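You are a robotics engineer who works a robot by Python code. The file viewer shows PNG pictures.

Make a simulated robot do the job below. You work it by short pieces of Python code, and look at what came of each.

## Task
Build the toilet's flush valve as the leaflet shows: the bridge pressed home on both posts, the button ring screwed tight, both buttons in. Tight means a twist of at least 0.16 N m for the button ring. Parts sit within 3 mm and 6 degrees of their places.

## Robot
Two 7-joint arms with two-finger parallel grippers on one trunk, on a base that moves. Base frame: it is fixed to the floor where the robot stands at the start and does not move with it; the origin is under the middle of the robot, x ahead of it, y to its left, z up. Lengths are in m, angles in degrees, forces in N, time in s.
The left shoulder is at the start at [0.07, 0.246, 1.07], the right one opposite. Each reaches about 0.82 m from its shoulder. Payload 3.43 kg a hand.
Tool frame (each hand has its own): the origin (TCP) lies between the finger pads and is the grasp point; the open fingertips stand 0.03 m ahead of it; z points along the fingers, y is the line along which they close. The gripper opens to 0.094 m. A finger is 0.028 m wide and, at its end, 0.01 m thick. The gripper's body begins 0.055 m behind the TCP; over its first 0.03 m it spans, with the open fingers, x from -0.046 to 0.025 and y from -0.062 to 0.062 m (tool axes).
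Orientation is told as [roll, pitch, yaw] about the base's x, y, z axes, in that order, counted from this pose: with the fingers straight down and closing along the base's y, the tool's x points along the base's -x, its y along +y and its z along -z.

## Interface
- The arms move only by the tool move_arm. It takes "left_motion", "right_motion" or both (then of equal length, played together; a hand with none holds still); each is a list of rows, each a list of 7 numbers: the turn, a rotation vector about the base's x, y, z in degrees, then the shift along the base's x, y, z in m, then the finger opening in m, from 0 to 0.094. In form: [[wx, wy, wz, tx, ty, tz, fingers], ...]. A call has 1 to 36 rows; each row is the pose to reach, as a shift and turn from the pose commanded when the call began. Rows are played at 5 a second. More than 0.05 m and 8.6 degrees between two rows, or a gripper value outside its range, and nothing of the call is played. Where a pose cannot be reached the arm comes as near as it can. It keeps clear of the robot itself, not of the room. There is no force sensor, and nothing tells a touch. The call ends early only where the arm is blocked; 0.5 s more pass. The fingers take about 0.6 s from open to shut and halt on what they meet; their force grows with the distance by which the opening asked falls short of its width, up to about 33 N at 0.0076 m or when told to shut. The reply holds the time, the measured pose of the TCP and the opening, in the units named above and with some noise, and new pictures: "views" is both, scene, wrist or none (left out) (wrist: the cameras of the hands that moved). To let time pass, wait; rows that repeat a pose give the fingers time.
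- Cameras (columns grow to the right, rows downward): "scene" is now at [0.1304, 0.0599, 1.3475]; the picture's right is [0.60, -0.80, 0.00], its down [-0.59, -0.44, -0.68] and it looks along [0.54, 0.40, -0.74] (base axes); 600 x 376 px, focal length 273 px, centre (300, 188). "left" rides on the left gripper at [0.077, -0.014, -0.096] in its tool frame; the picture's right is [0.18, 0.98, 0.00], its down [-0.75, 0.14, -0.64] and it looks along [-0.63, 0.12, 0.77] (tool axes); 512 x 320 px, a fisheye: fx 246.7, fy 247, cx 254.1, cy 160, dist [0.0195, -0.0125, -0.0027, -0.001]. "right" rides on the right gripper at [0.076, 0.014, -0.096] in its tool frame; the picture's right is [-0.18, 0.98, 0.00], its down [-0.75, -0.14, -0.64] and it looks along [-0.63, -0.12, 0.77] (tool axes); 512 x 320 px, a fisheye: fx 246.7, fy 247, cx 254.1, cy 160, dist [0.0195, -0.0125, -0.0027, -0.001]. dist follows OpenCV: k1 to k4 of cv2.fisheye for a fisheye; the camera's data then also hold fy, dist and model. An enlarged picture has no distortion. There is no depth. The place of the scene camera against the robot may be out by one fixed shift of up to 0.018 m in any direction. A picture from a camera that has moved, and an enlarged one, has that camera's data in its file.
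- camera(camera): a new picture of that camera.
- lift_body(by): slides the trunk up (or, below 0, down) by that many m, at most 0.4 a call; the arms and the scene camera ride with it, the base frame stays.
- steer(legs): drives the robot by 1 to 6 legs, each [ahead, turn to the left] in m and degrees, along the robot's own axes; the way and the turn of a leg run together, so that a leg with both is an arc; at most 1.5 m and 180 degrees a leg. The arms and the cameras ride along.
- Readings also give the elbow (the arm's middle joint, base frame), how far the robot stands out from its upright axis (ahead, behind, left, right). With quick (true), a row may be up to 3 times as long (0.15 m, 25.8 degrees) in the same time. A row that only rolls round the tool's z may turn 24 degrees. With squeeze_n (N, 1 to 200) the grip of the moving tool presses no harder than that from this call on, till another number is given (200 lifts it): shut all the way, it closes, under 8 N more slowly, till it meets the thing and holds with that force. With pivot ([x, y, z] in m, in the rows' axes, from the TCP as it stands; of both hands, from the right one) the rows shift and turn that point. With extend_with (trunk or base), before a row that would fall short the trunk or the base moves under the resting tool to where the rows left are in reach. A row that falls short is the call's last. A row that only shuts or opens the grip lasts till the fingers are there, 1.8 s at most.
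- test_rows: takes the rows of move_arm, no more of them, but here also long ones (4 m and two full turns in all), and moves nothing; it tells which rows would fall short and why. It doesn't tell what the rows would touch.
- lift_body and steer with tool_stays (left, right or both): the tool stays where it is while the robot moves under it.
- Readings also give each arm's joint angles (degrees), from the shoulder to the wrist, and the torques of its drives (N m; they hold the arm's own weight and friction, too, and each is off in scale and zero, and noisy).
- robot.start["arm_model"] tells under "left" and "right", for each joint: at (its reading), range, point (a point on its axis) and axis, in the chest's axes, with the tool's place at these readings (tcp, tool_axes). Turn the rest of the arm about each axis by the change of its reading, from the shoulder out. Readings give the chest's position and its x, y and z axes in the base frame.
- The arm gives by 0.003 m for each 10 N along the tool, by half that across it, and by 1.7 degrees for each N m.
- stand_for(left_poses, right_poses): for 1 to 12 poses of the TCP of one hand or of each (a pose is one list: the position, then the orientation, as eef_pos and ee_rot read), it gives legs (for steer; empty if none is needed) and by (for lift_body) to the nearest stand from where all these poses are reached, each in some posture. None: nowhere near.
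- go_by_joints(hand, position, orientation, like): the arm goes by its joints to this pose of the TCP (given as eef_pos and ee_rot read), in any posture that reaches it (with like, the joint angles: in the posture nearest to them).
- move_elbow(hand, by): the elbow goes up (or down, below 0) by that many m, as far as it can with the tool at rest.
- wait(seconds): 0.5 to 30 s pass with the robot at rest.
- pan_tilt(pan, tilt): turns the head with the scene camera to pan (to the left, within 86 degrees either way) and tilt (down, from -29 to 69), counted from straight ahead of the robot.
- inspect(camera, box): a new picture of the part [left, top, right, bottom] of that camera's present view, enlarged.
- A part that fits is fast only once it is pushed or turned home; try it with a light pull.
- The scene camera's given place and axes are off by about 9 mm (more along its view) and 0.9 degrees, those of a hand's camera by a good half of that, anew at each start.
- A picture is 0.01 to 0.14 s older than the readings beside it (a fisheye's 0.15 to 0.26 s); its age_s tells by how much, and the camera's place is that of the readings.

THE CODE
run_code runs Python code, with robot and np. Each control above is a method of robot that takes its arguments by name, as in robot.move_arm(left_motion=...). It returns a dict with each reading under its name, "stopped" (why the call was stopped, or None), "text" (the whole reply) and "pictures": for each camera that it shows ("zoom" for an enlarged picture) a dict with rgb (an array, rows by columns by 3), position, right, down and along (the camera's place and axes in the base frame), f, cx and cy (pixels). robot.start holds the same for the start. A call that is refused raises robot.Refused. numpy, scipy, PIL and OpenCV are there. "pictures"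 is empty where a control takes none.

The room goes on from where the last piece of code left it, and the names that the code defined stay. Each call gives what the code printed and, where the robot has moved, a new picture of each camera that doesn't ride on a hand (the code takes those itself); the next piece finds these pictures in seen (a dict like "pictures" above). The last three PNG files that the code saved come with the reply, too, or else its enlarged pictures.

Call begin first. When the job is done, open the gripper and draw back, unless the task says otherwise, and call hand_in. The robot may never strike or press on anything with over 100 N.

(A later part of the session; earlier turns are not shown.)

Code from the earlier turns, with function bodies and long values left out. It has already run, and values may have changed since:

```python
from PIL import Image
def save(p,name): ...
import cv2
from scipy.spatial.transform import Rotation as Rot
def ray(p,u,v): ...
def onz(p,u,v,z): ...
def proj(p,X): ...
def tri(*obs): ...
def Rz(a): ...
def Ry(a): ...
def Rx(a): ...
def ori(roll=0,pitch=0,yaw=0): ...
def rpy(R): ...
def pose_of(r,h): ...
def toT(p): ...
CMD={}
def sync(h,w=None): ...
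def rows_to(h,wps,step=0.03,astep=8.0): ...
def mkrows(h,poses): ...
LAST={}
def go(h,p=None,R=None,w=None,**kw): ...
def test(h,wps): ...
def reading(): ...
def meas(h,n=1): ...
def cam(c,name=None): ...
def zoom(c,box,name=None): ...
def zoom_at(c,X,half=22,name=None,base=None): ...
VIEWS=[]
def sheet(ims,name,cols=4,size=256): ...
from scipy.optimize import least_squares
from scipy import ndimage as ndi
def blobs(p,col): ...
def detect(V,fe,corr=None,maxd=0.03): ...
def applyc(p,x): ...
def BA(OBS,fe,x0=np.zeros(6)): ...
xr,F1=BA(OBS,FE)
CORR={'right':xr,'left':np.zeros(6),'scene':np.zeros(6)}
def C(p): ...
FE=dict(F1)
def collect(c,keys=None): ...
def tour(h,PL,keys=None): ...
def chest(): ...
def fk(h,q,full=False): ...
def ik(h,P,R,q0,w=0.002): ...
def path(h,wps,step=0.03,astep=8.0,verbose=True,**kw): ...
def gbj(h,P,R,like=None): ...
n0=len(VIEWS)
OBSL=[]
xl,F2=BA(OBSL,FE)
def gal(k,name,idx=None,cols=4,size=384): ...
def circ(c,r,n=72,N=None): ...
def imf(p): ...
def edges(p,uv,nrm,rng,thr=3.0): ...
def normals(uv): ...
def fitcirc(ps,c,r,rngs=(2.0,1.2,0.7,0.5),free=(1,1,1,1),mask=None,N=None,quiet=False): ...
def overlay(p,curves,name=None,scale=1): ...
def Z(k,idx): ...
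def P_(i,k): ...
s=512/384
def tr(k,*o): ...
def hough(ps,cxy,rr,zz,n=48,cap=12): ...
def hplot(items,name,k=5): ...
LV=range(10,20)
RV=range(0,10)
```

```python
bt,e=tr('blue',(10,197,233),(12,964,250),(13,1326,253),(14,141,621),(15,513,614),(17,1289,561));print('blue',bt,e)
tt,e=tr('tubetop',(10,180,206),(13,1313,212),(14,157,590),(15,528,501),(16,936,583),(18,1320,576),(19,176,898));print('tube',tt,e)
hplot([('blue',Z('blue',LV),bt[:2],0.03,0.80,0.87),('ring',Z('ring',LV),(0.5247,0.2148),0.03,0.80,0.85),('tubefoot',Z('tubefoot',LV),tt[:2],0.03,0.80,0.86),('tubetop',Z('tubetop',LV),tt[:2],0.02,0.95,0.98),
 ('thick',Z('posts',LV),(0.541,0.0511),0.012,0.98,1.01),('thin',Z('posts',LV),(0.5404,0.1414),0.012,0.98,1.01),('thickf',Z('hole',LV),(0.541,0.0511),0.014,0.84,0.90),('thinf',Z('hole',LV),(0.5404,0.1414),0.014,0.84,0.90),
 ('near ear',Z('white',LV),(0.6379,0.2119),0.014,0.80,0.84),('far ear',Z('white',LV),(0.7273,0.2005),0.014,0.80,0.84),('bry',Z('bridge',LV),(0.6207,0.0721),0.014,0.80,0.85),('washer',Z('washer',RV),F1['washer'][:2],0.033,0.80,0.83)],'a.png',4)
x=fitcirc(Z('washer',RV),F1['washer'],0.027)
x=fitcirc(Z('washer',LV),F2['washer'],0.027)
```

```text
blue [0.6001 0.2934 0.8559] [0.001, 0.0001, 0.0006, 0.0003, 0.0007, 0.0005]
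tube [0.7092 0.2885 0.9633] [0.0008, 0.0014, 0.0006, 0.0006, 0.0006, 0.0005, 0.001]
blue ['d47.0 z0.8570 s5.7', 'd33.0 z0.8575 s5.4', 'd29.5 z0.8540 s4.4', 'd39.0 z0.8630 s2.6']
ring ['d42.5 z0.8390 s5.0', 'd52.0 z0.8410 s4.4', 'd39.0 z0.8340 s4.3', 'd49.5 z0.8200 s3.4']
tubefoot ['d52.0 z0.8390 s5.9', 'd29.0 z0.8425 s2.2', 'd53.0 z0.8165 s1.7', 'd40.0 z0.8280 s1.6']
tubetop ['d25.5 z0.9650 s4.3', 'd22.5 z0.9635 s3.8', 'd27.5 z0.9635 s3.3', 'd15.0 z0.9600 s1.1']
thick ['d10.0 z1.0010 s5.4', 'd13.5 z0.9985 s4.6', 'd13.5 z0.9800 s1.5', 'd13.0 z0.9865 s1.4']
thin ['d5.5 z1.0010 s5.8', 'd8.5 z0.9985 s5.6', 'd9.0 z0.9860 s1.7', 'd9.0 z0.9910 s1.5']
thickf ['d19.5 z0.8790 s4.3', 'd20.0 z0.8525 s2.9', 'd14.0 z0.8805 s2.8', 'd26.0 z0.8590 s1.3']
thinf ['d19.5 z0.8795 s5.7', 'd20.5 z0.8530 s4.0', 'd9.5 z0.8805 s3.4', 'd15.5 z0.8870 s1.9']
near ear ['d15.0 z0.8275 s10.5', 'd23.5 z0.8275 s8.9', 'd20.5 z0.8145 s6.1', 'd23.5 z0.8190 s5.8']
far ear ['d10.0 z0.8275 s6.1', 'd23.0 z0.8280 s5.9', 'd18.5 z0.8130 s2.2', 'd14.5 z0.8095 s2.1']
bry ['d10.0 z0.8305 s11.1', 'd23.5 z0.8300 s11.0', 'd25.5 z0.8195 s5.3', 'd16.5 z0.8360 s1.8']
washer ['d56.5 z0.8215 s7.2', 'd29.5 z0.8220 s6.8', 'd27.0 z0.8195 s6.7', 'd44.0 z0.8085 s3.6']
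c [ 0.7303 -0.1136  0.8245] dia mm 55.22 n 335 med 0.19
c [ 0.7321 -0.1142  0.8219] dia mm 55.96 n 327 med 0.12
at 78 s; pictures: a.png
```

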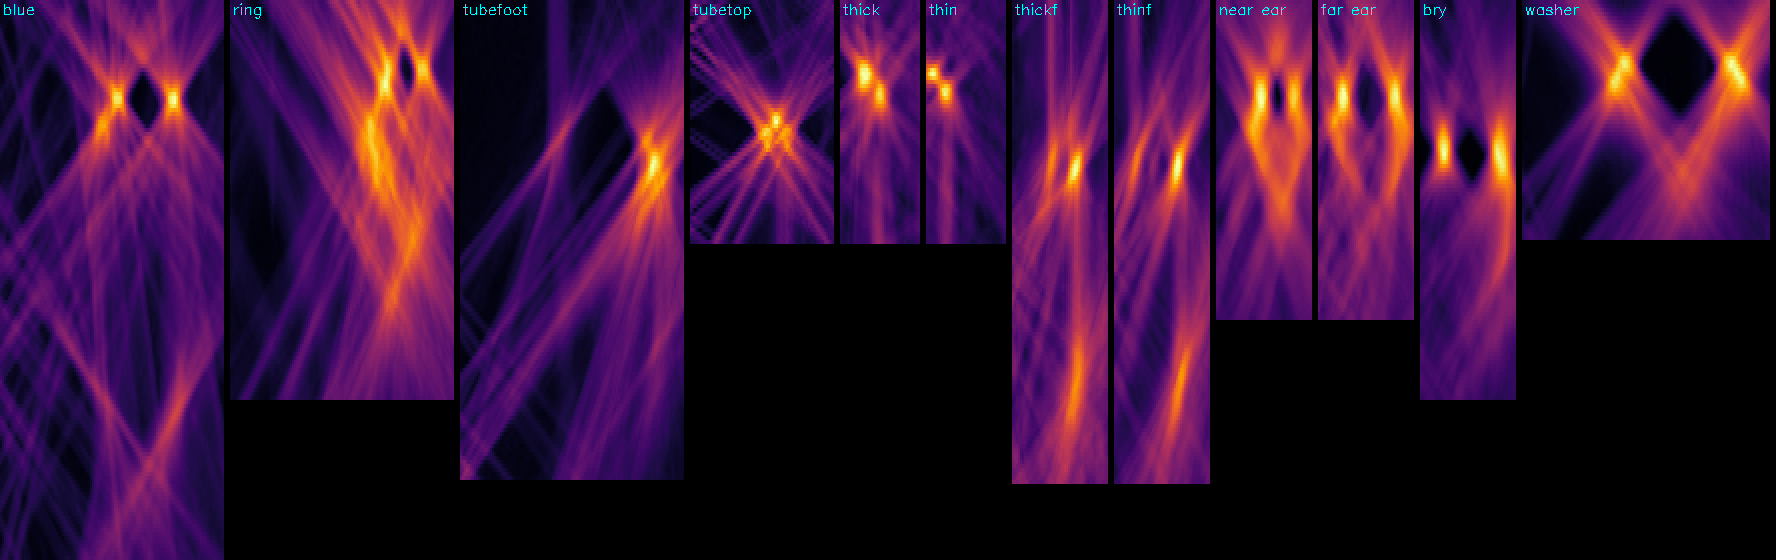

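```python
go('left',[0.50,0.30,1.16],ori(0,0,270))
reading()
sA=zoom('scene',[210,150,340,240]); sB=zoom('scene',[230,200,340,290]); sC=zoom('scene',[330,185,420,295])
save(sA,'a.png');save(sB,'b.png');save(sC,'c.png')
```

```text
left at [0.5009 0.2984 1.1592] rpy [  0.2  -0.3 -90.1] w 0.0937 err mm [ 0.9 -1.6 -0.8] J [152.9, 60.1, 48.5, 119.3, 85.4, 111.0, 102.7]
at 80 s; pictures: scene, a.png, b.png, c.png
```

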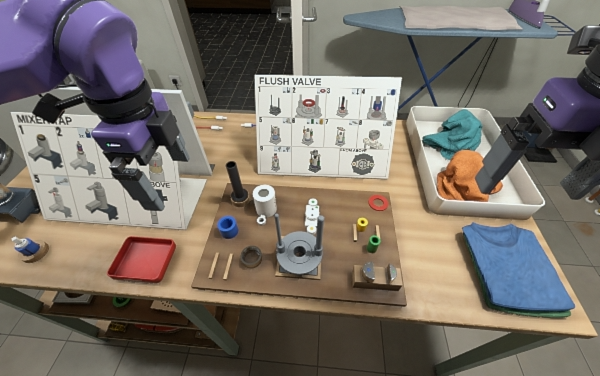

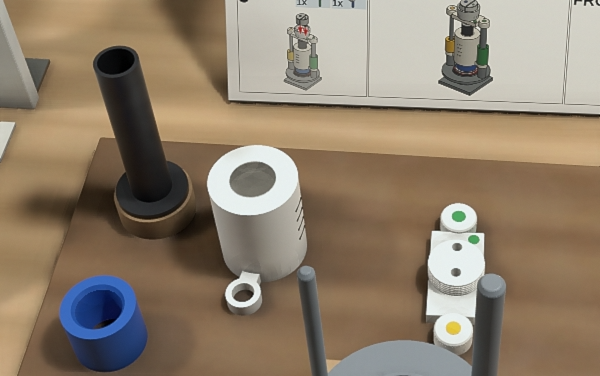

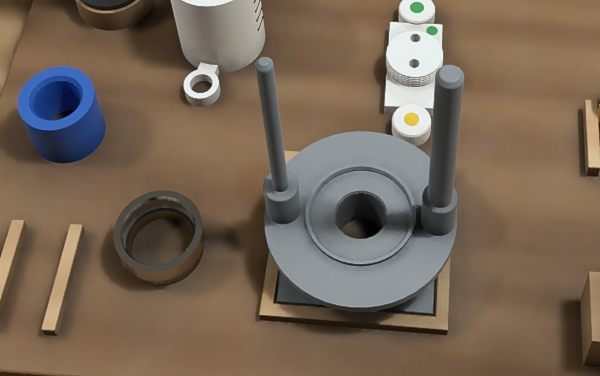

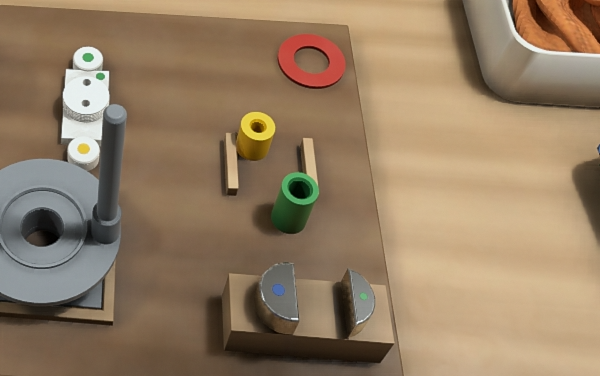

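```python
G=dict(tube=[0.7092,0.2885,0.9635],white=[0.6829,0.2066,0.891],near=[0.6379,0.2119,0.8275],blue=[0.6001,0.2934,0.857],bry=[0.6207,0.0721,0.831],brg=[0.7106,0.0746,0.831],thin=[0.5404,0.1414,1.001],thick=[0.541,0.0511,1.001],hole=[0.5405,0.096,0.851],ring=[0.5247,0.2148,0.840],bblue=[0.498,-0.0612,0.8777],bgreen=[0.4982,-0.1145,0.8777],washer=[0.732,-0.1142,0.8218])
so=[(sA,'tube',116,61),(sA,'white',253,179),(sA,'near',243,293),(sA,'blue',98,308),(sA,'bry',453,328),(sA,'brg',458,216),(sA,'thin',307,271),(sA,'thick',492,283),(sB,'hole',361,215),(sB,'ring',157,228),(sB,'thin',265,62),(sB,'thick',450,74),(sC,'bblue',278,290),(sC,'bgreen',363,296),(sC,'washer',311,60)]
f=lambda x:np.concatenate([(proj(applyc(p,x),G[k])[0]-[u,v])/p['f']*550 for p,k,u,v in so])
sol=least_squares(f,np.zeros(6),x_scale=0.001,loss='soft_l1',f_scale=0.5); print(sol.x[:3]*1000,np.degrees(sol.x[3:]),sol.fun.reshape(-1,2).round(1).tolist())
CORR['scene']=sol.x
go('right',[0.48,-0.06,1.06],ori(0,0,-180),w=0.056)
Rl=Rx(-50)@ori(0,0,270)
test('left',[([0.48,0.20,1.12],Rl,None)])
```

```text
[-1.9617 14.0022 -4.379 ] [ 0.4769 -1.0305 -0.2353] [[-0.1, 0.3], [-0.1, -0.0], [0.0, -0.4], [-0.5, -0.8], [0.1, 0.2], [0.4, 0.3], [-0.5, -0.3], [0.5, 0.3], [0.2, 0.3], [0.2, 1.9], [-0.3, -0.2], [0.6, 0.3], [-0.2, -0.9], [-0.8, -0.2], [0.3, 0.1]]
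right at [ 0.4777 -0.0588  1.0579] rpy [   0.     0.1 -179.9] w 0.0559 err mm [-2.3  1.2 -2.1] J [125.5, 40.9, 65.4, 124.4, 85.4, 90.5, 47.8]
every row is in reach
at 82 s; pictures: scene
```

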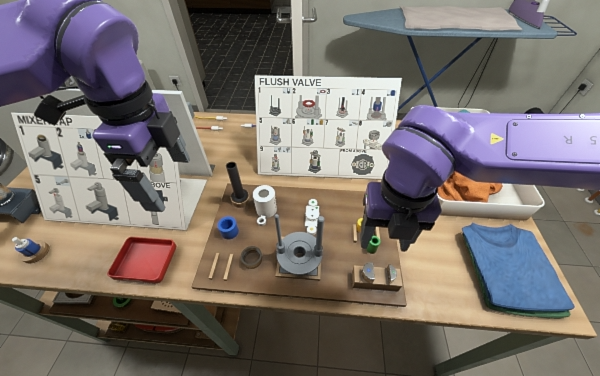

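```python
go('left',[0.48,0.18,1.13],Rl)
reading(); b=cam('left','a.png')
def toolplane(h,p,axis,name,lim=(-0.11,0.13,-0.25,0.05),k=3000,off=0.0):
    P,R=p['tcps'][h]; a=np.arange(lim[0],lim[1],1/k); z=np.arange(lim[2],lim[3],1/k); A,Zz=np.meshgrid(a,z)
    X=P+A[...,None]*R[:,axis]+Zz[...,None]*R[:,2]+off*R[:,1-axis]
    uv=proj(C(p),X.reshape(-1,3)).reshape(*A.shape,2).astype(np.float32)
    im=cv2.remap(np.ascontiguousarray(p['rgb']).astype(np.uint8),uv[...,0],uv[...,1],cv2.INTER_LINEAR)
    g=im.copy()
    for t in np.arange(-0.3,0.3,0.01):
        c=(0,255,255) if abs(t)<1e-6 else ((255,255,0) if round(t*100)%5==0 else (255,255,255))
        cv2.line(g,(int((t-lim[0])*k),0),(int((t-lim[0])*k),im.shape[0]),c,1); cv2.line(g,(0,int((t-lim[2])*k)),(im.shape[1],int((t-lim[2])*k)),c,1)
    im=cv2.addWeighted(im,0.7,g,0.3,0); Image.fromarray(im).save(name)
z=zoom_at('left',CMD['right'][0]+[0,0,0.07],half=85,base=C(b)); toolplane('right',z,0,'b.png')
z=zoom_at('left',CMD['right'][0],half=35,base=C(b)); toolplane('right',z,0,'c.png',lim=(-0.04,0.04,-0.06,0.045),k=7000,off=0.028)
```

```text
left at [0.4787 0.179  1.1295] rpy [  0.3 -50.1 -90.2] w 0.0937 err mm [-1.3 -1.  -0.5] J [131.6, 76.1, 58.0, 130.3, 121.7, 62.6, 112.8]
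at 85 s; pictures: scene, a.png, b.png, c.png
```

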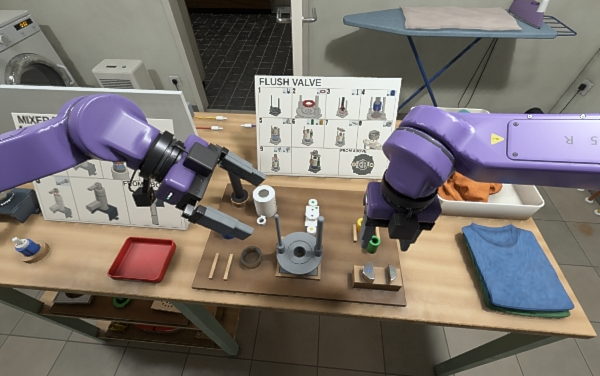

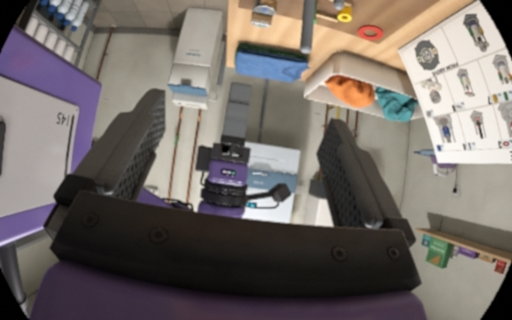

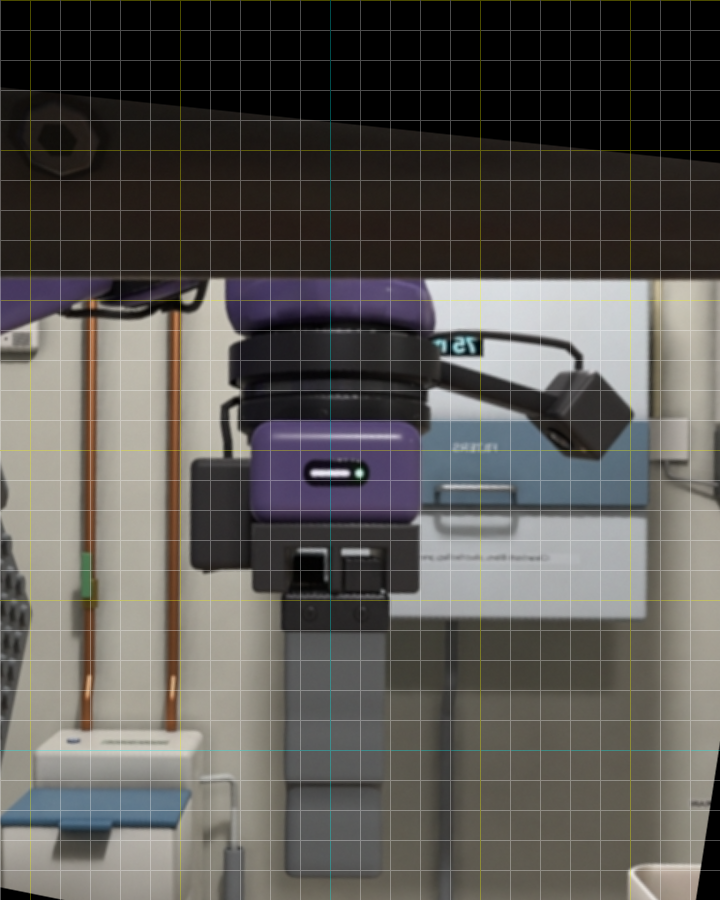

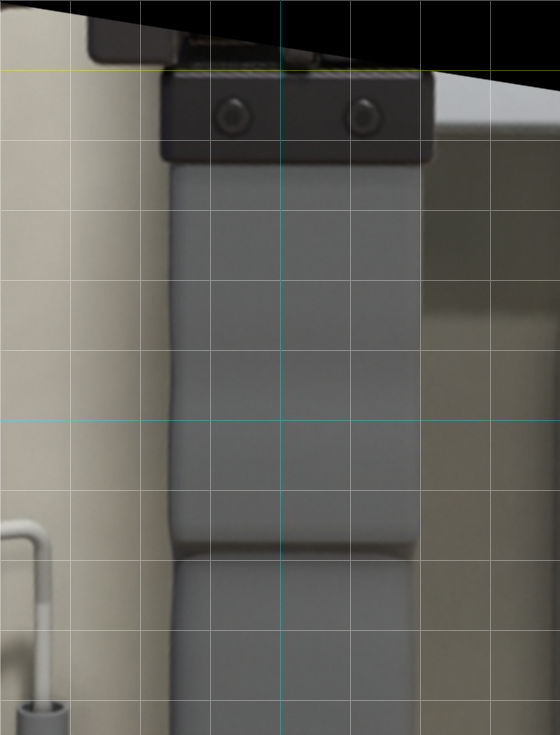

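```python
z=zoom_at('left',CMD['right'][0],half=45,base=C(b)); toolplane('right',z,0,'a.png',lim=(-0.04,0.04,-0.06,0.045),k=7000,off=-0.038)
go('right',None,ori(0,0,-270)); reading()
b=cam('left')
z=zoom_at('left',CMD['right'][0]+[0,0,0.05],half=85,base=C(b)); toolplane('right',z,1,'b.png',lim=(-0.11,0.11,-0.16,0.05),k=3500)
z=zoom_at('left',CMD['right'][0],half=45,base=C(b)); toolplane('right',z,1,'c.png',lim=(-0.06,0.06,-0.06,0.045),k=7000,off=-0.014)
```

```text
right at [ 0.4797 -0.0588  1.0607] rpy [ 0.   0.1 89.9] w 0.0559 err mm [-0.3  1.2  0.7] J [124.1, 41.5, 67.2, 124.0, 84.0, 92.6, 137.1]
at 88 s; pictures: scene, a.png, b.png, c.png
```

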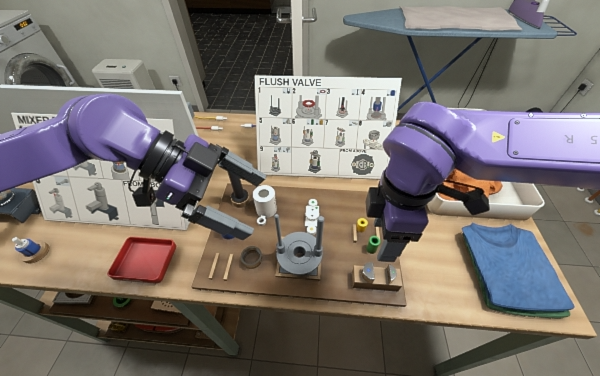

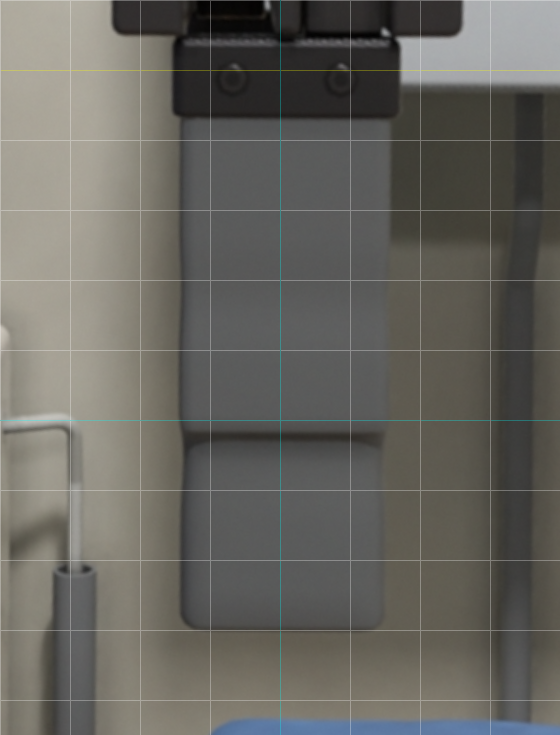

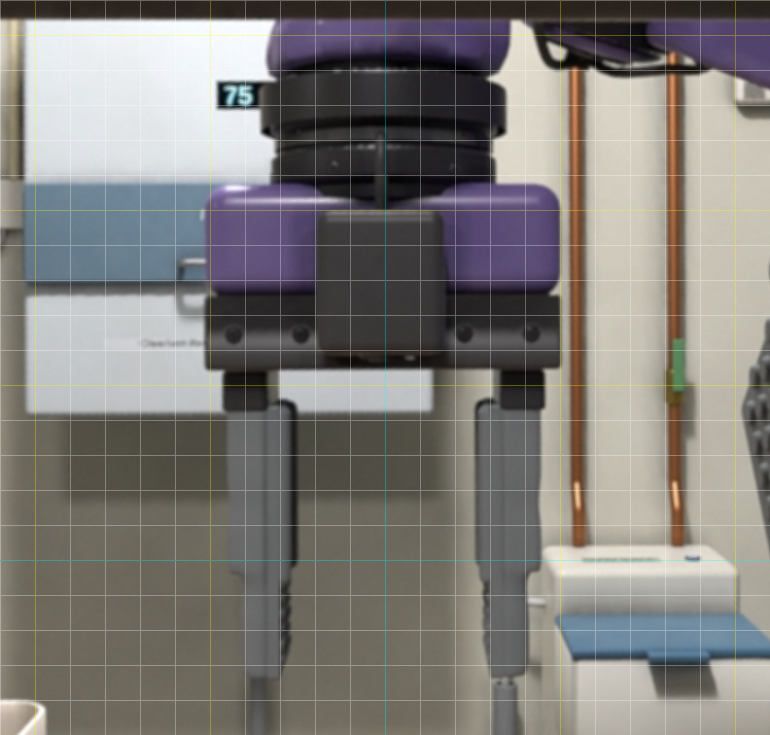

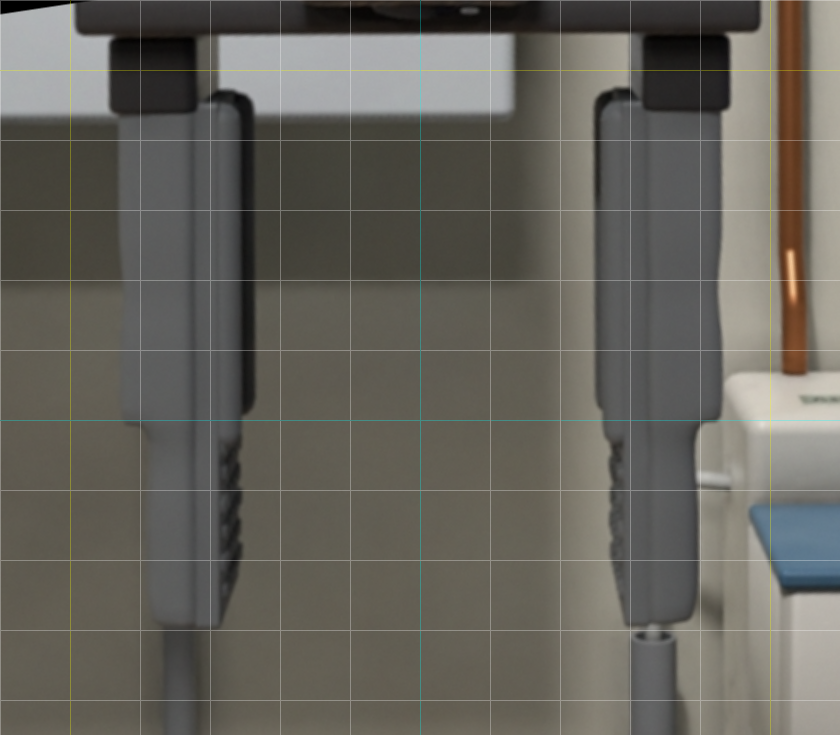

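```python
S=C(cam('scene'))
for n,uv,z in [('leaf bl',(259,175),0.807),('leaf br',(389,179),0.807),('bin fl bottom',(432,216),0.807),('mixer br',(184,228),0.807),('mixer bl',(43,222),0.807),('board fr',(393,192),0.817),('board nr',(405,303),0.817),('board nl',(192,287),0.817),('table edge',(300,313),0.807)]:
    print(n,onz(S,*uv,z))
B=[C(V['base']) for V in VIEWS]
print('leaf top right',tri((S,401,78),(B[9],538-512,403-320)))
print('leaf top left',tri((S,256,75),(B[19],487,1066-960)))
print('leaf bottom left',tri((S,259,175),(B[19],331,988-960)))
print('leaf bottom right',tri((S,389,179),(B[9],674-512,332-320)))
qr=LAST['r']['right_joint angles']
for P,y in (([0.732,-0.114,0.848],-20),([0.5405,0.096,0.884],-51),([0.5405,0.096,0.884],-231),([0.5405,0.096,0.884],-309)):
    q,e=ik('right',np.array(P),ori(0,0,y),[100,20,65,90,85,80,-140-y]); print(y,q.round(1),round(e,2),fk('right',q,True)[2][3])
go('right',None,ori(0,0,-90)); reading(); b=cam('left')
z=zoom_at('left',CMD['right'][0]+[0,0,0.09],half=70,base=C(b)); toolplane('right',z,1,'a.png',lim=(-0.08,0.08,-0.17,0.0),k=4000,off=0.05)
```

```text
leaf bl [0.8251 0.2586 0.807 ]
leaf br [ 0.8445 -0.1607  0.807 ]
bin fl bottom [ 0.7103 -0.2667  0.807 ]
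mixer br [0.6063 0.4283 0.807 ]
mixer bl [0.5886 0.8402 0.807 ]
board fr [ 0.7822 -0.1634  0.817 ]
board nr [ 0.4545 -0.1511  0.817 ]
board nl [0.4442 0.3427 0.817 ]
table edge [0.4135 0.0833 0.807 ]
leaf top right (array([ 1.0003, -0.1493,  1.0598]), [0.0047, 0.0047])
leaf top left (array([0.9854, 0.2665, 1.064 ]), [0.0002, 0.0002])
leaf bottom left (array([0.8261, 0.2579, 0.8077]), [0.0014, 0.0014])
leaf bottom right (array([ 0.8242, -0.1528,  0.8307]), [0.0015, 0.0015])
-20 [  87.4   15.1   61.4   49.3   85.8   78.6 -151.5] 0.0 [ 0.4508 -0.2485  1.163 ]
-51 [ 96.7   5.4  64.   88.5  76.5  76.7 -71.1] 0.0 [ 0.456  -0.1985  1.2115]
-231 [ 96.7   5.4  64.   88.5  76.5  76.7 108.9] 0.0 [ 0.456  -0.1985  1.2115]
-309 [ 70.2  10.9  92.7  88.5  36.5 107.2 172. ] 0.0 [ 0.4388 -0.2235  1.0935]
right at [ 0.4801 -0.0594  1.0601] rpy [ -0.1   0.  -90.1] w 0.0559 err mm [0.1 0.6 0.1] J [127.2, 40.2, 64.0, 123.8, 87.0, 89.6, -42.6]
at 94 s; pictures: scene, a.png
```

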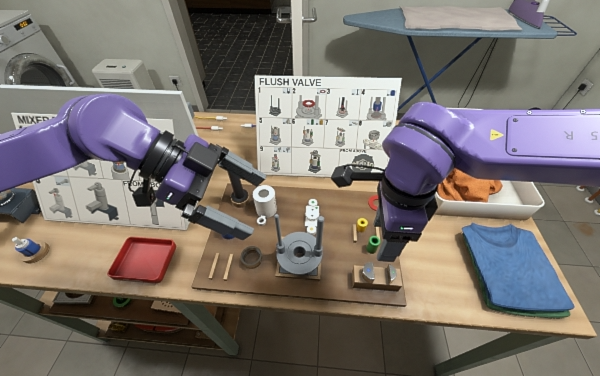

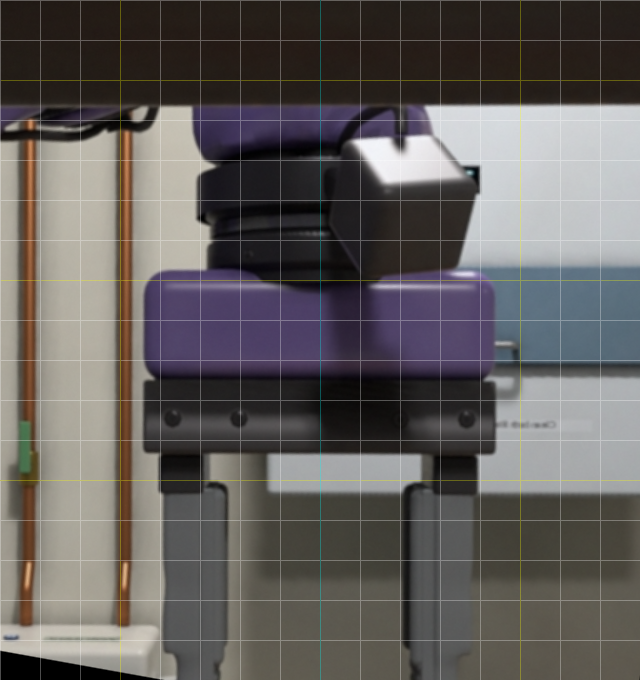

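```python
def fine(h,P,R=None,tol=0.00035,n=4,verbose=True,**kw):
    P=np.array(P,float)
    for i in range(n):
        p,Rm,w=meas(h); e=P-p
        rv=Rot.from_matrix(R@Rm.T).as_rotvec() if R is not None else np.zeros(3)
        if verbose: print('  fine',(e*1000).round(2),np.degrees(rv).round(2))
        if np.abs(e).max()<tol and np.degrees(np.linalg.norm(rv))<0.25: break
        if np.linalg.norm(e)>0.006: print('large error, not correcting'); break
        go(h,CMD[h][0]+e*0.8,Rot.from_rotvec(rv*0.8).as_matrix()@CMD[h][1],verbose=False,**kw)
    return p,Rm
RW=ori(0,0,-234)
path('right',[([0.60,-0.10,1.06],ori(0,0,-160),0.07),([0.732,-0.114,0.98],RW,0.07),([0.732,-0.114,0.90],RW,0.07)])
for i in range(3):
    p,R,w=meas('right'); print(p,rpy(R),LAST['r']['right_joint torques'])
fine('right',[0.732,-0.114,0.90],RW)
b=cam('right','a.png'); z=C(zoom_at('right',G['washer'],half=60,base=C(b)))
x=fitcirc([z],G['washer'],0.028,free=(1,1,0,1)); x2=fitcirc([z],G['washer'],0.0145,free=(1,1,0,1))
overlay(z,[circ(x[:3],x[3]),circ(x2[:3],x2[3])],'b.png',2)
```

```text
right at [ 0.7311 -0.113   0.8993] rpy [ -0.1  -0.1 125.8] w 0.0702 err mm [-0.9  1.  -0.7] J [94.4, 17.4, 59.9, 55.4, 87.4, 82.0, 63.4]
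[ 0.7311 -0.1132  0.8993] [ -0.2  -0.1 125.8] [22.13, 1.61, 5.6, -2.29, -0.08, -0.1, -0.04]
[ 0.7312 -0.1133  0.8994] [ -0.2  -0.1 125.8] [21.79, 1.68, 5.42, -2.45, -0.09, -0.02, -0.01]
[ 0.7312 -0.1133  0.8994] [ -0.2  -0.1 125.8] [21.57, 0.92, 5.28, -2.31, -0.04, -0.08, -0.02]
  fine [ 0.9  -0.84  0.6 ] [-0.2  0.1  0.2]
  fine [-0.09 -0.86 -1.2 ] [-0.2  0.1  0.2]
  fine [-0.71 -0.27  0.8 ] [ 0.54 -0.23 -0.3 ]
  fine [-0.94 -0.06  0.9 ] [-0.18 -0.26 -0.3 ]
c [ 0.7311 -0.1144  0.8218] dia mm 55.11 n 72 med 0.04
c [ 0.7311 -0.1144  0.8218] dia mm 29.48 n 72 med 0.02
at 105 s; pictures: scene, a.png, b.png
```

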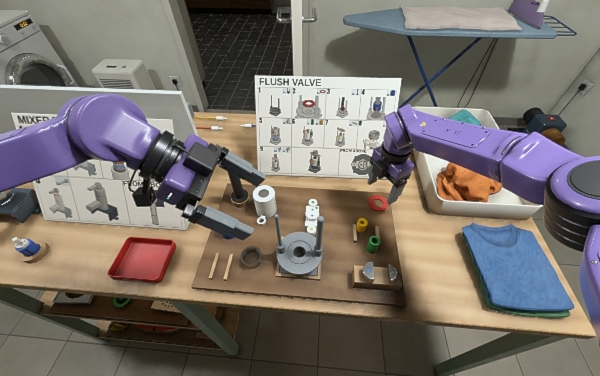

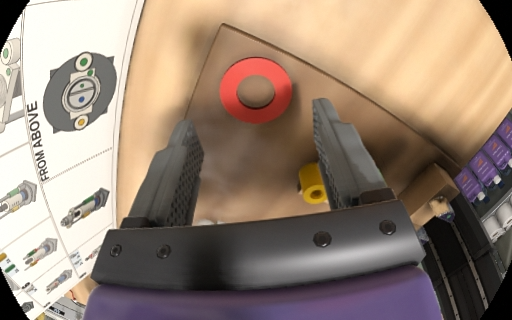

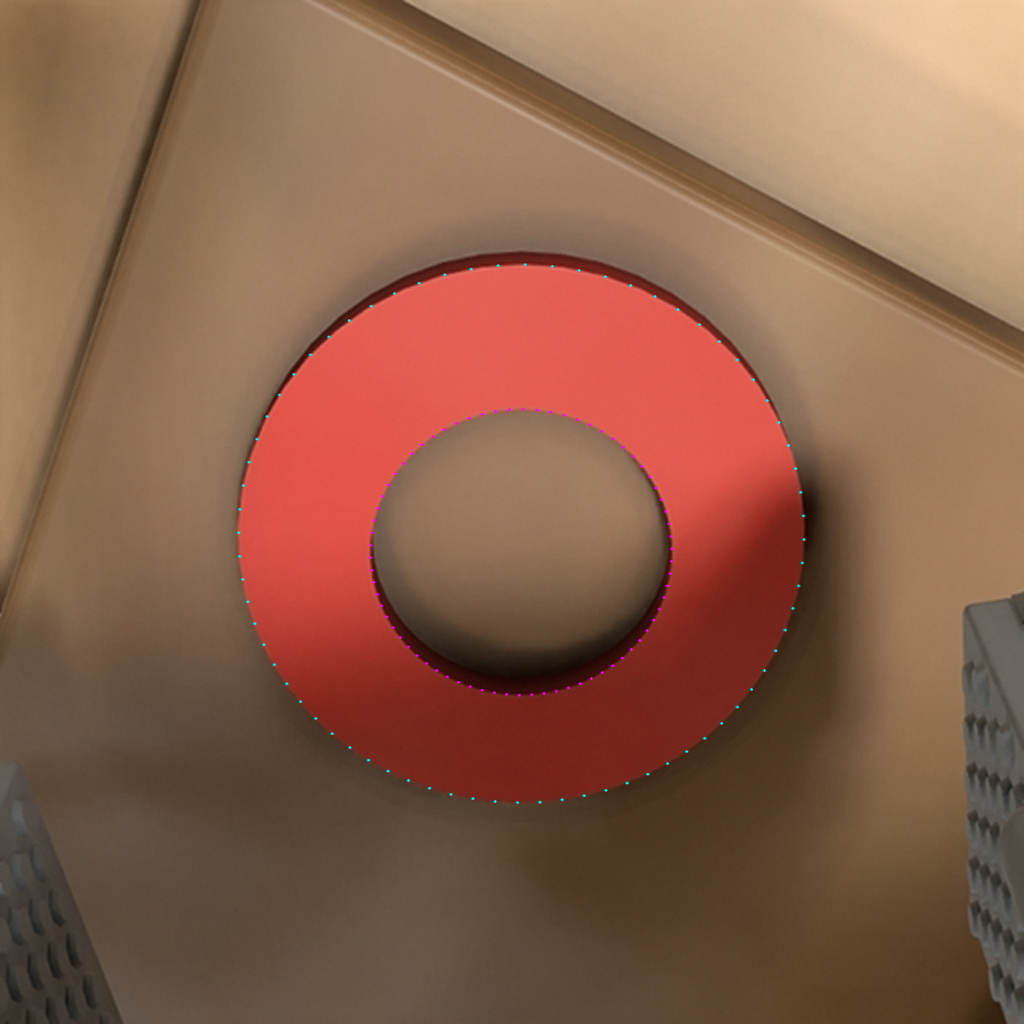

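```python
P0=CMD['right'][0].copy()
print('cmd',P0,rpy(CMD['right'][1]))
def probe():
    p,R,w=meas('right'); b=cam('right'); z=C(zoom_at('right',G['washer'],half=60,base=C(b)))
    x=fitcirc([z],[0.7311,-0.1144,0.8218],0.02755,free=(1,1,1,0),quiet=True,rngs=(3,1.5,0.7,0.4))
    loc=R.T@(x[:3]-p)
    print('cmd',((CMD['right'][0]-P0)*1000).round(2),'read',((p-P0)*1000).round(2),rpy(R).round(1),'washer world',((x[:3]-[0.7311,-0.1144,0.8218])*1000).round(2),'vision',((np.array([0.7311,-0.1144,0.8218])-RW@loc-P0)*1000).round(2))
for d in ([0,0,0],[0,0,0],[0,0,0],[0.5,0,0],[1,0,0],[1.5,0,0],[1.5,0.5,0],[1.5,1,0],[1.5,1,-0.5],[1.5,1,-1],[0,0,5],[0,0,0],[0,0,-5],[0,0,0]):
    go('right',P0+np.array(d)/1000,verbose=False); probe()
```

```text
cmd [ 0.7313 -0.1156  0.9009] [ -0.1603   0.1586 125.8412]
cmd [0. 0. 0.] read [ 0.78  1.49 -1.18] [ -0.3   0.1 125.6] washer world [ 0.23  0.28 -0.69] vision [ 0.96  1.35 -0.49]
cmd [0. 0. 0.] read [ 0.69  1.53 -1.18] [ -0.2   0.1 125.8] washer world [ 0.24  0.15 -0.56] vision [ 0.75  1.43 -0.62]
cmd [0. 0. 0.] read [ 0.69  1.53 -1.28] [ -0.3   0.1 125.6] washer world [ 0.24  0.16 -0.57] vision [ 0.86  1.5  -0.72]
cmd [0.5 0.  0. ] read [ 0.69  1.53 -1.28] [ -0.3   0.1 125.6] washer world [ 0.24  0.17 -0.58] vision [ 0.86  1.49 -0.7 ]
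cmd [1. 0. 0.] read [ 0.48  1.29 -1.18] [ -0.3   0.1 125.8] washer world [ 0.55 -0.8   0.41] vision [ 0.33  2.22 -1.59]
cmd [1.5 0.  0. ] read [ 2.32 -0.25  0.22] [ -0.2   0.1 125.7] washer world [ 0.58  0.   -1.  ] vision [ 2.06 -0.19  1.21]
cmd [1.5 0.5 0. ] read [ 0.36  1.77 -1.18] [ -0.3   0.1 125.9] washer world [ 0.29 -1.56 -1.  ] vision [ 0.48  3.47 -0.19]
cmd [1.5 1.  0. ] read [ 0.41  1.64 -1.08] [ -0.4   0.1 125.6] washer world [ 0.35 -1.57 -1.02] vision [ 0.58  3.43 -0.06]
cmd [ 1.5  1.  -0.5] read [ 0.41  1.64 -1.08] [ -0.4   0.1 125.6] washer world [ 0.38 -1.5  -1.03] vision [ 0.55  3.36 -0.06]
cmd [ 1.5  1.  -1. ] read [ 1.46  1.31 -0.58] [ -0.3   0.  125.8] washer world [ 0.31 -0.15  0.5 ] vision [ 1.49  1.7  -1.08]
cmd [0. 0. 5.] read [0.18 1.09 6.62] [ -0.3   0.2 125.7] washer world [-0.16  0.16 -0.16] vision [0.88 0.96 6.78]
cmd [0. 0. 0.] read [-0.66  0.14  1.22] [ -0.3   0.1 125.8] washer world [1.44 0.3  0.36] vision [-1.67 -0.03  0.88]
cmd [ 0.  0. -5.] read [-0.67 -0.4  -4.68] [ -0.3   0.1 125.9] washer world [ 0.69 -0.31 -0.54] vision [-0.96  0.03 -4.13]
cmd [0. 0. 0.] read [-0.41 -1.05 -0.28] [ -0.4   0.  125.7] washer world [ 0.76 -0.24 -0.17] vision [-0.71 -0.49 -0.09]
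at 119 s; pictures: scene, 431_zoom.png, 435_zoom.png, 439_zoom.png
```

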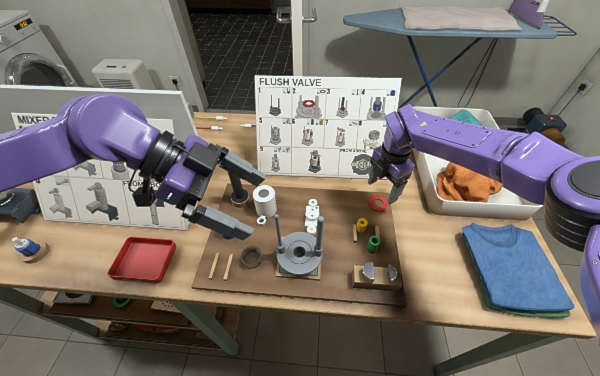

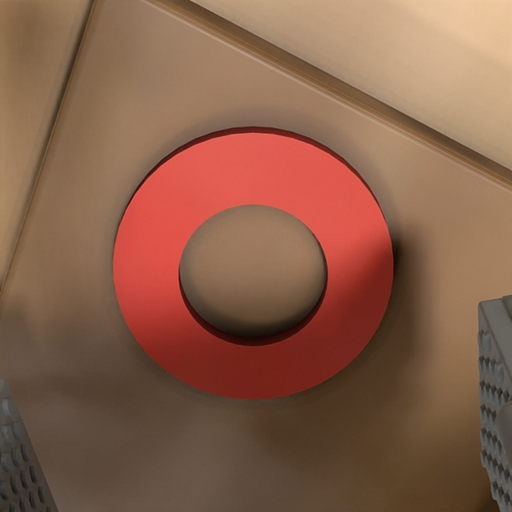

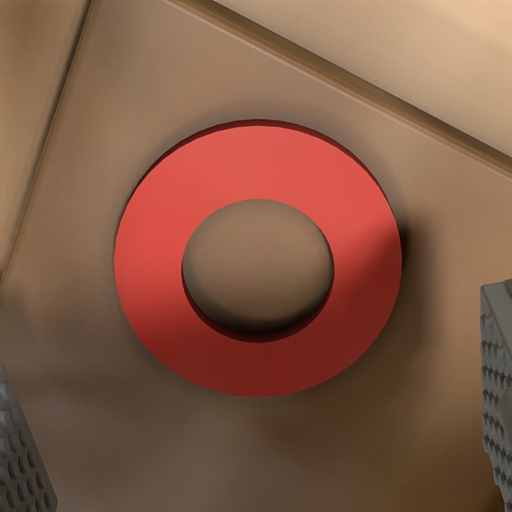

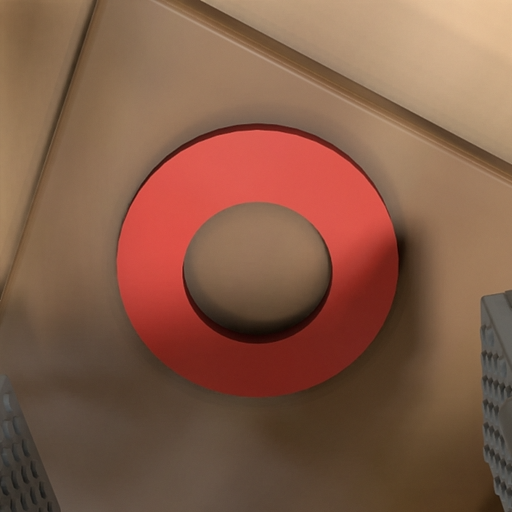

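```python
def lift(dz):
    r=robot.lift_body(by=float(dz)); LAST['r']=r
    for h in CMD: CMD[h][0]=CMD[h][0]+[0,0,dz]
    if r['stopped']: print('STOPPED',r['stopped'],r['text'])
    return r
probe()
for dz in (0.002,0.001,0.0005,0.02,-0.02,-0.0035,-0.005,0.005):
    t0=LAST['r']['clock']; r=lift(dz); print(dz,round(r['clock']-t0,2),r['trunk travel left (down, up)'],r['chest position'],r['right_joint angles']); probe()
```

```text
cmd [0. 0. 0.] read [-0.41 -1.05 -0.28] [ -0.3   0.  125.8] washer world [ 0.82 -0.22 -0.15] vision [-0.88 -0.59 -0.13]
0.002 0.6 [-0.771, 0.069] [0.0697, 0.0841, 1.1903] [94.9, 18.2, 60.0, 56.4, 87.2, 81.9, 63.7]
cmd [0. 0. 2.] read [-0.61  0.01  1.02] [ -0.3   0.1 125.7] washer world [1.24 0.68 0.43] vision [-1.41 -0.54  0.6 ]
0.001 0.6 [-0.772, 0.068] [0.0697, 0.0841, 1.1903] [95.0, 18.2, 60.0, 56.4, 87.2, 82.0, 63.7]
cmd [0. 0. 3.] read [ 0.43 -0.1   2.32] [ -0.3   0.1 125.7] washer world [-0.86 -0.32  0.04] vision [1.72 0.36 2.27]
0.0005 0.8 [-0.772, 0.068] [0.0697, 0.0841, 1.1903] [95.1, 18.2, 60.0, 56.4, 87.2, 82.1, 63.6]
cmd [0.  0.  3.5] read [0.27 0.29 2.02] [ -0.3   0.  125.9] washer world [ 0.5  -0.83 -0.89] vision [0.12 1.37 2.91]
0.02 1.2 [-0.792, 0.048] [0.071, 0.0835, 1.2122] [95.0, 18.1, 59.7, 56.3, 87.4, 81.8, 63.8]
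cmd [ 0.   0.  23.5] read [ 1.19  1.42 23.42] [ -0.4   0.1 125.9] washer world [ 0.27 -0.1   0.43] vision [ 1.6   1.8  22.98]
-0.02 0.8 [-0.772, 0.068] [0.0709, 0.0842, 1.1904] [95.2, 18.1, 59.7, 56.5, 87.5, 81.8, 63.8]
cmd [0.  0.  3.5] read [0.3  1.37 2.92] [ -0.3   0.1 125.6] washer world [-0.34 -0.13 -1.11] vision [1.07 1.64 4.02]
-0.0035 0.6 [-0.769, 0.071] [0.0707, 0.084, 1.1906] [94.8, 18.0, 59.6, 56.2, 87.5, 81.5, 63.8]
cmd [0. 0. 0.] read [ 0.18  0.33 -0.28] [ -0.3   0.1 125.7] washer world [ 0.12 -0.35 -0.27] vision [ 0.48  0.82 -0.01]
-0.005 0.9 [-0.764, 0.076] [0.07, 0.0829, 1.1824] [95.2, 18.0, 59.6, 56.4, 87.6, 81.8, 63.7]
cmd [ 0.  0. -5.] read [ 0.35 -0.29 -5.38] [ -0.3   0.  125.7] washer world [ 0.21  0.32 -0.49] vision [ 0.47 -0.38 -4.89]
0.005 0.7 [-0.769, 0.071] [0.0712, 0.0825, 1.1869] [95.4, 18.0, 59.4, 56.5, 87.8, 81.8, 63.7]
cmd [0. 0. 0.] read [-0.2  -0.05  0.42] [ -0.2   0.2 125.8] washer world [-1.67 -0.74 -0.82] vision [1.86 0.63 1.23]
at 130 s; pictures: scene, 467_zoom.png, 471_zoom.png, 475_zoom.png
```

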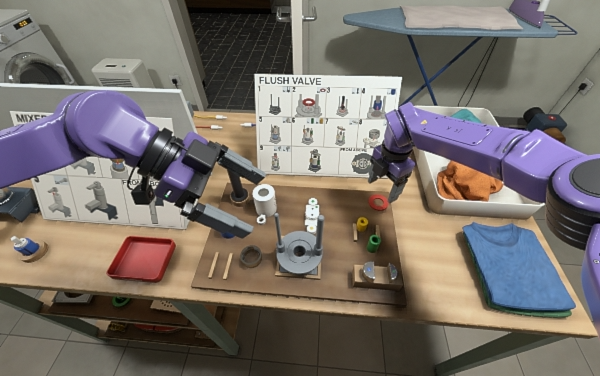

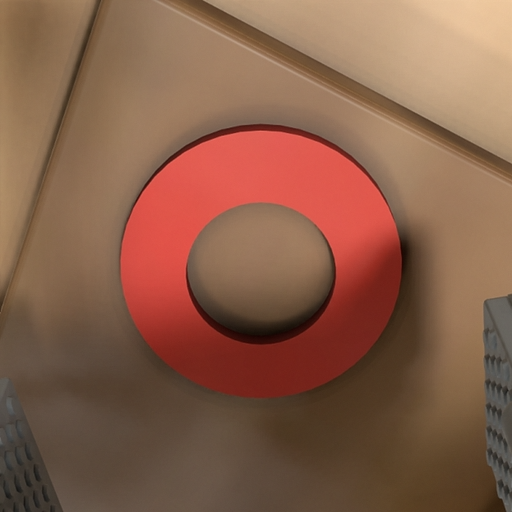

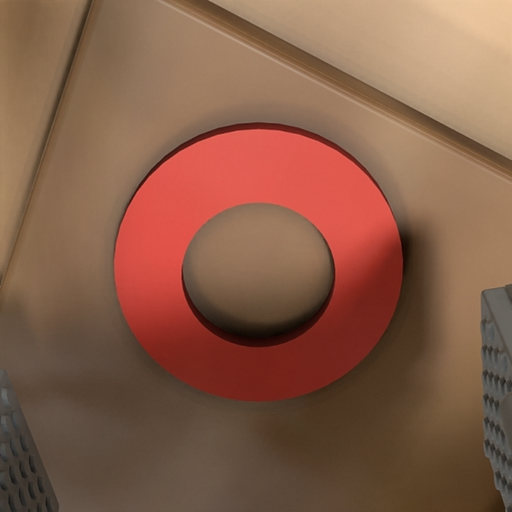

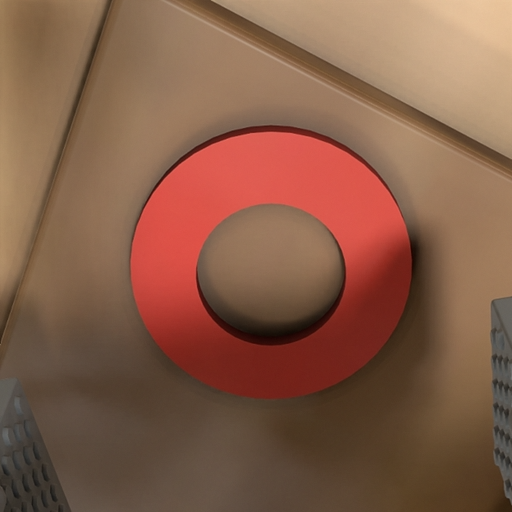

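```python
ims=[]
for d in ([0,0,0],[0,0,2],[0,0,0],[0,2,0],[0,0,0],[0,0,-2]):
    go('right',P0+np.array(d)/1000,verbose=False); reading()
    z=zoom('right',[295,85,345,135]); ims.append(z['rgb'])
    g=cv2.cvtColor(np.ascontiguousarray(z['rgb']),cv2.COLOR_RGB2GRAY).astype(np.float32)
    if len(ims)==1: g0=g
    T=g0[200:400,230:330]; m=cv2.matchTemplate(g,T,cv2.TM_CCOEFF_NORMED); print(np.unravel_index(m.argmax(),m.shape),m.max(),z['f'],z['cx'],z['cy'])
sheet(ims,'a.png',3,400)
```

```text
(np.int64(200), np.int64(230)) 1.0 1910.0 -284.3 666.4
(np.int64(200), np.int64(230)) 0.99501497 1910.0 -284.3 666.4
(np.int64(200), np.int64(230)) 0.9955866 1910.0 -284.3 666.4
(np.int64(200), np.int64(230)) 0.995651 1910.0 -284.3 666.4
(np.int64(200), np.int64(230)) 0.99573445 1910.0 -284.3 666.4
(np.int64(200), np.int64(230)) 0.9954982 1910.0 -284.3 666.4
at 136 s; pictures: scene, a.png
```

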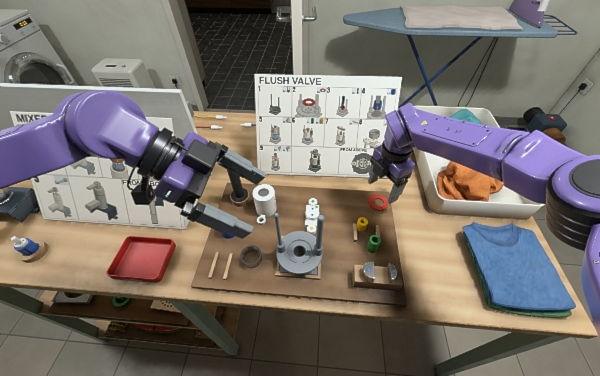

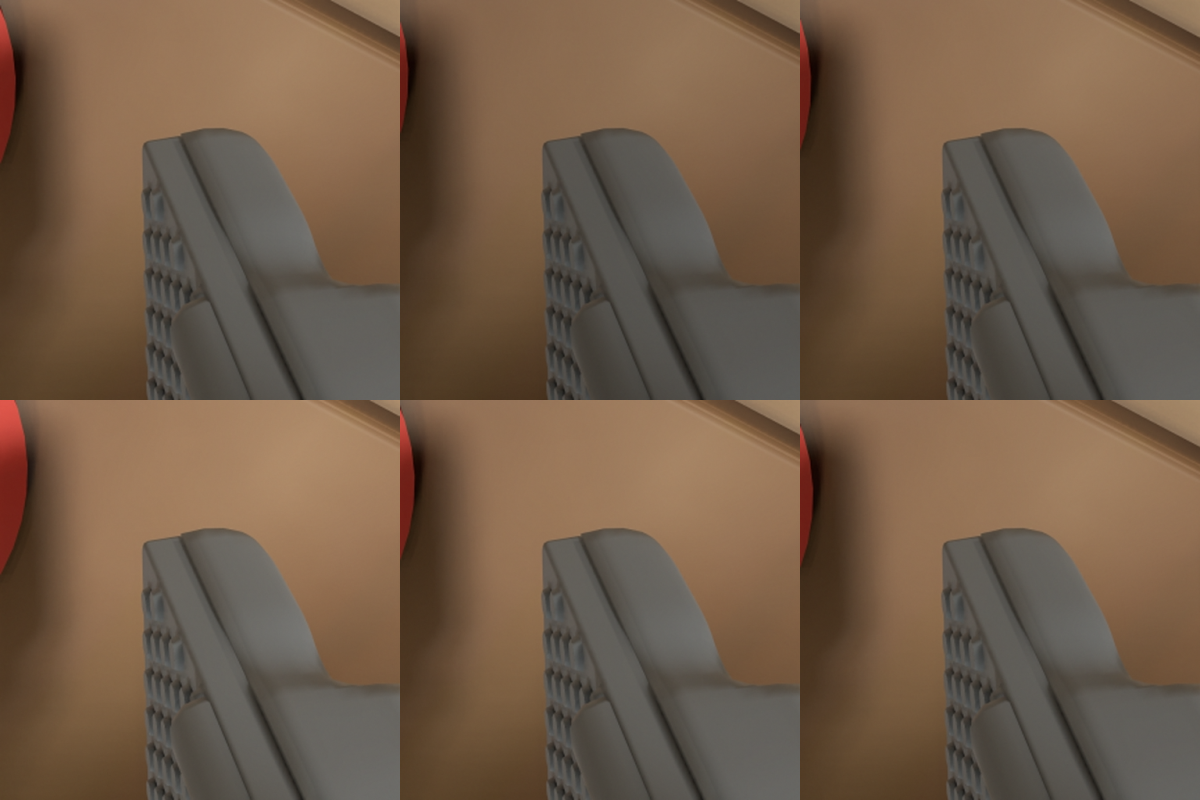

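```python
def probe2():
    p,R,w=meas('right'); b=cam('right'); z=C(zoom_at('right',G['washer'],half=60,base=C(b)))
    x=fitcirc([z],[0.7311,-0.1144,0.8218],0.02755,free=(1,1,1,0),quiet=True,rngs=(3,1.5,0.7,0.4))
    loc=R.T@(x[:3]-p); v=np.array([0.7311,-0.1144,0.8218])-RW@loc
    print('cmd',((CMD['right'][0]-P0)*1000).round(2),'read-cmd',((p-CMD['right'][0])*1000).round(2),'vision-cmd',((v-CMD['right'][0])*1000).round(2),LAST['r']['right_joint angles'])
go('right',P0,verbose=False);probe2()
print('single 0.4 steps')
for i in range(6):
    go('right',CMD['right'][0]+[0,0,-0.0004],verbose=False); probe2()
print('ramps 0.3/row')
for dz in (-3,-3,3,3):
    go('right',CMD['right'][0]+[0,0,dz/1000],step=0.0003,verbose=False); probe2()
print('ramps 1/row')
for dz in (-5,-5,5,5):
    go('right',CMD['right'][0]+[0,0,dz/1000],step=0.001,verbose=False); probe2()
print('grip only')
for w in (0.075,0.07):
    go('right',w=w,verbose=False); probe2()
```

```text
cmd [0. 0. 0.] read-cmd [ 0.53 -0.9  -0.28] vision-cmd [ 0.57 -1.    0.47] [95.5, 18.2, 59.4, 56.6, 87.8, 81.8, 63.6]
single 0.4 steps
cmd [ 0.   0.  -0.4] read-cmd [ 0.53 -0.9   0.12] vision-cmd [ 0.57 -0.97  0.89] [95.5, 18.2, 59.4, 56.6, 87.8, 81.8, 63.6]
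cmd [ 0.   0.  -0.8] read-cmd [-0.3  -0.55 -0.48] vision-cmd [-0.17 -0.7  -0.75] [95.3, 18.1, 59.4, 56.4, 87.8, 81.7, 63.6]
cmd [ 0.   0.  -1.2] read-cmd [-0.3  -0.55 -0.08] vision-cmd [-0.09 -0.76 -0.35] [95.3, 18.1, 59.4, 56.4, 87.8, 81.8, 63.6]
cmd [ 0.   0.  -1.6] read-cmd [-0.11 -0.09 -0.28] vision-cmd [-0.49 -0.31 -0.25] [95.4, 18.3, 59.4, 56.8, 87.8, 81.7, 63.9]
cmd [ 0.  0. -2.] read-cmd [-0.11 -0.09  0.12] vision-cmd [-0.49 -0.19  0.21] [95.4, 18.2, 59.4, 56.8, 87.8, 81.7, 63.9]
cmd [ 0.   0.  -2.4] read-cmd [0.1  0.15 0.22] vision-cmd [0.46 0.75 0.08] [95.3, 18.2, 59.4, 56.6, 87.8, 81.6, 63.8]
ramps 0.3/row
cmd [ 0.   0.  -5.4] read-cmd [ 0.62 -0.94 -0.58] vision-cmd [-0.05 -0.58  0.12] [94.9, 17.9, 59.4, 56.1, 87.8, 81.4, 63.7]
cmd [ 0.   0.  -8.4] read-cmd [ 1.55 -0.03 -0.38] vision-cmd [ 1.36  0.09 -0.07] [94.4, 17.6, 59.4, 55.5, 87.8, 81.1, 63.6]
cmd [ 0.   0.  -5.4] read-cmd [-0.4   0.25 -0.08] vision-cmd [-0.48  1.65  0.33] [94.7, 17.9, 59.4, 56.1, 87.8, 81.3, 63.8]
cmd [ 0.   0.  -2.4] read-cmd [-0.37 -0.2  -0.08] vision-cmd [0.24 0.38 0.23] [95.1, 18.0, 59.4, 56.4, 87.8, 81.6, 63.8]
ramps 1/row
cmd [ 0.   0.  -7.4] read-cmd [-0.62  0.23 -0.78] vision-cmd [-0.15 -0.68  0.17] [94.6, 17.8, 59.5, 55.9, 87.8, 81.2, 63.8]
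cmd [  0.    0.  -12.4] read-cmd [-0.36  0.34 -0.78] vision-cmd [-0.92  1.32  0.36] [93.9, 17.7, 59.5, 55.6, 87.7, 80.7, 63.9]
cmd [ 0.   0.  -7.4] read-cmd [ 0.18  1.09 -0.98] vision-cmd [ 0.23  0.92 -0.06] [94.5, 17.8, 59.5, 55.8, 87.7, 81.2, 63.7]
cmd [ 0.   0.  -2.4] read-cmd [ 0.04  0.5  -1.58] vision-cmd [ 0.38  0.25 -1.5 ] [95.2, 18.1, 59.5, 56.4, 87.7, 81.7, 63.8]
grip only
cmd [ 0.   0.  -2.4] read-cmd [ 0.21  0.64 -1.78] vision-cmd [ 0.52  0.44 -1.71] [95.1, 18.0, 59.5, 56.3, 87.7, 81.7, 63.7]
cmd [ 0.   0.  -2.4] read-cmd [ 0.34  0.7  -1.98] vision-cmd [ 0.59  0.44 -1.77] [95.1, 18.0, 59.5, 56.3, 87.7, 81.7, 63.7]
at 163 s; pictures: scene, 555_zoom.png, 559_zoom.png, 563_zoom.png
```

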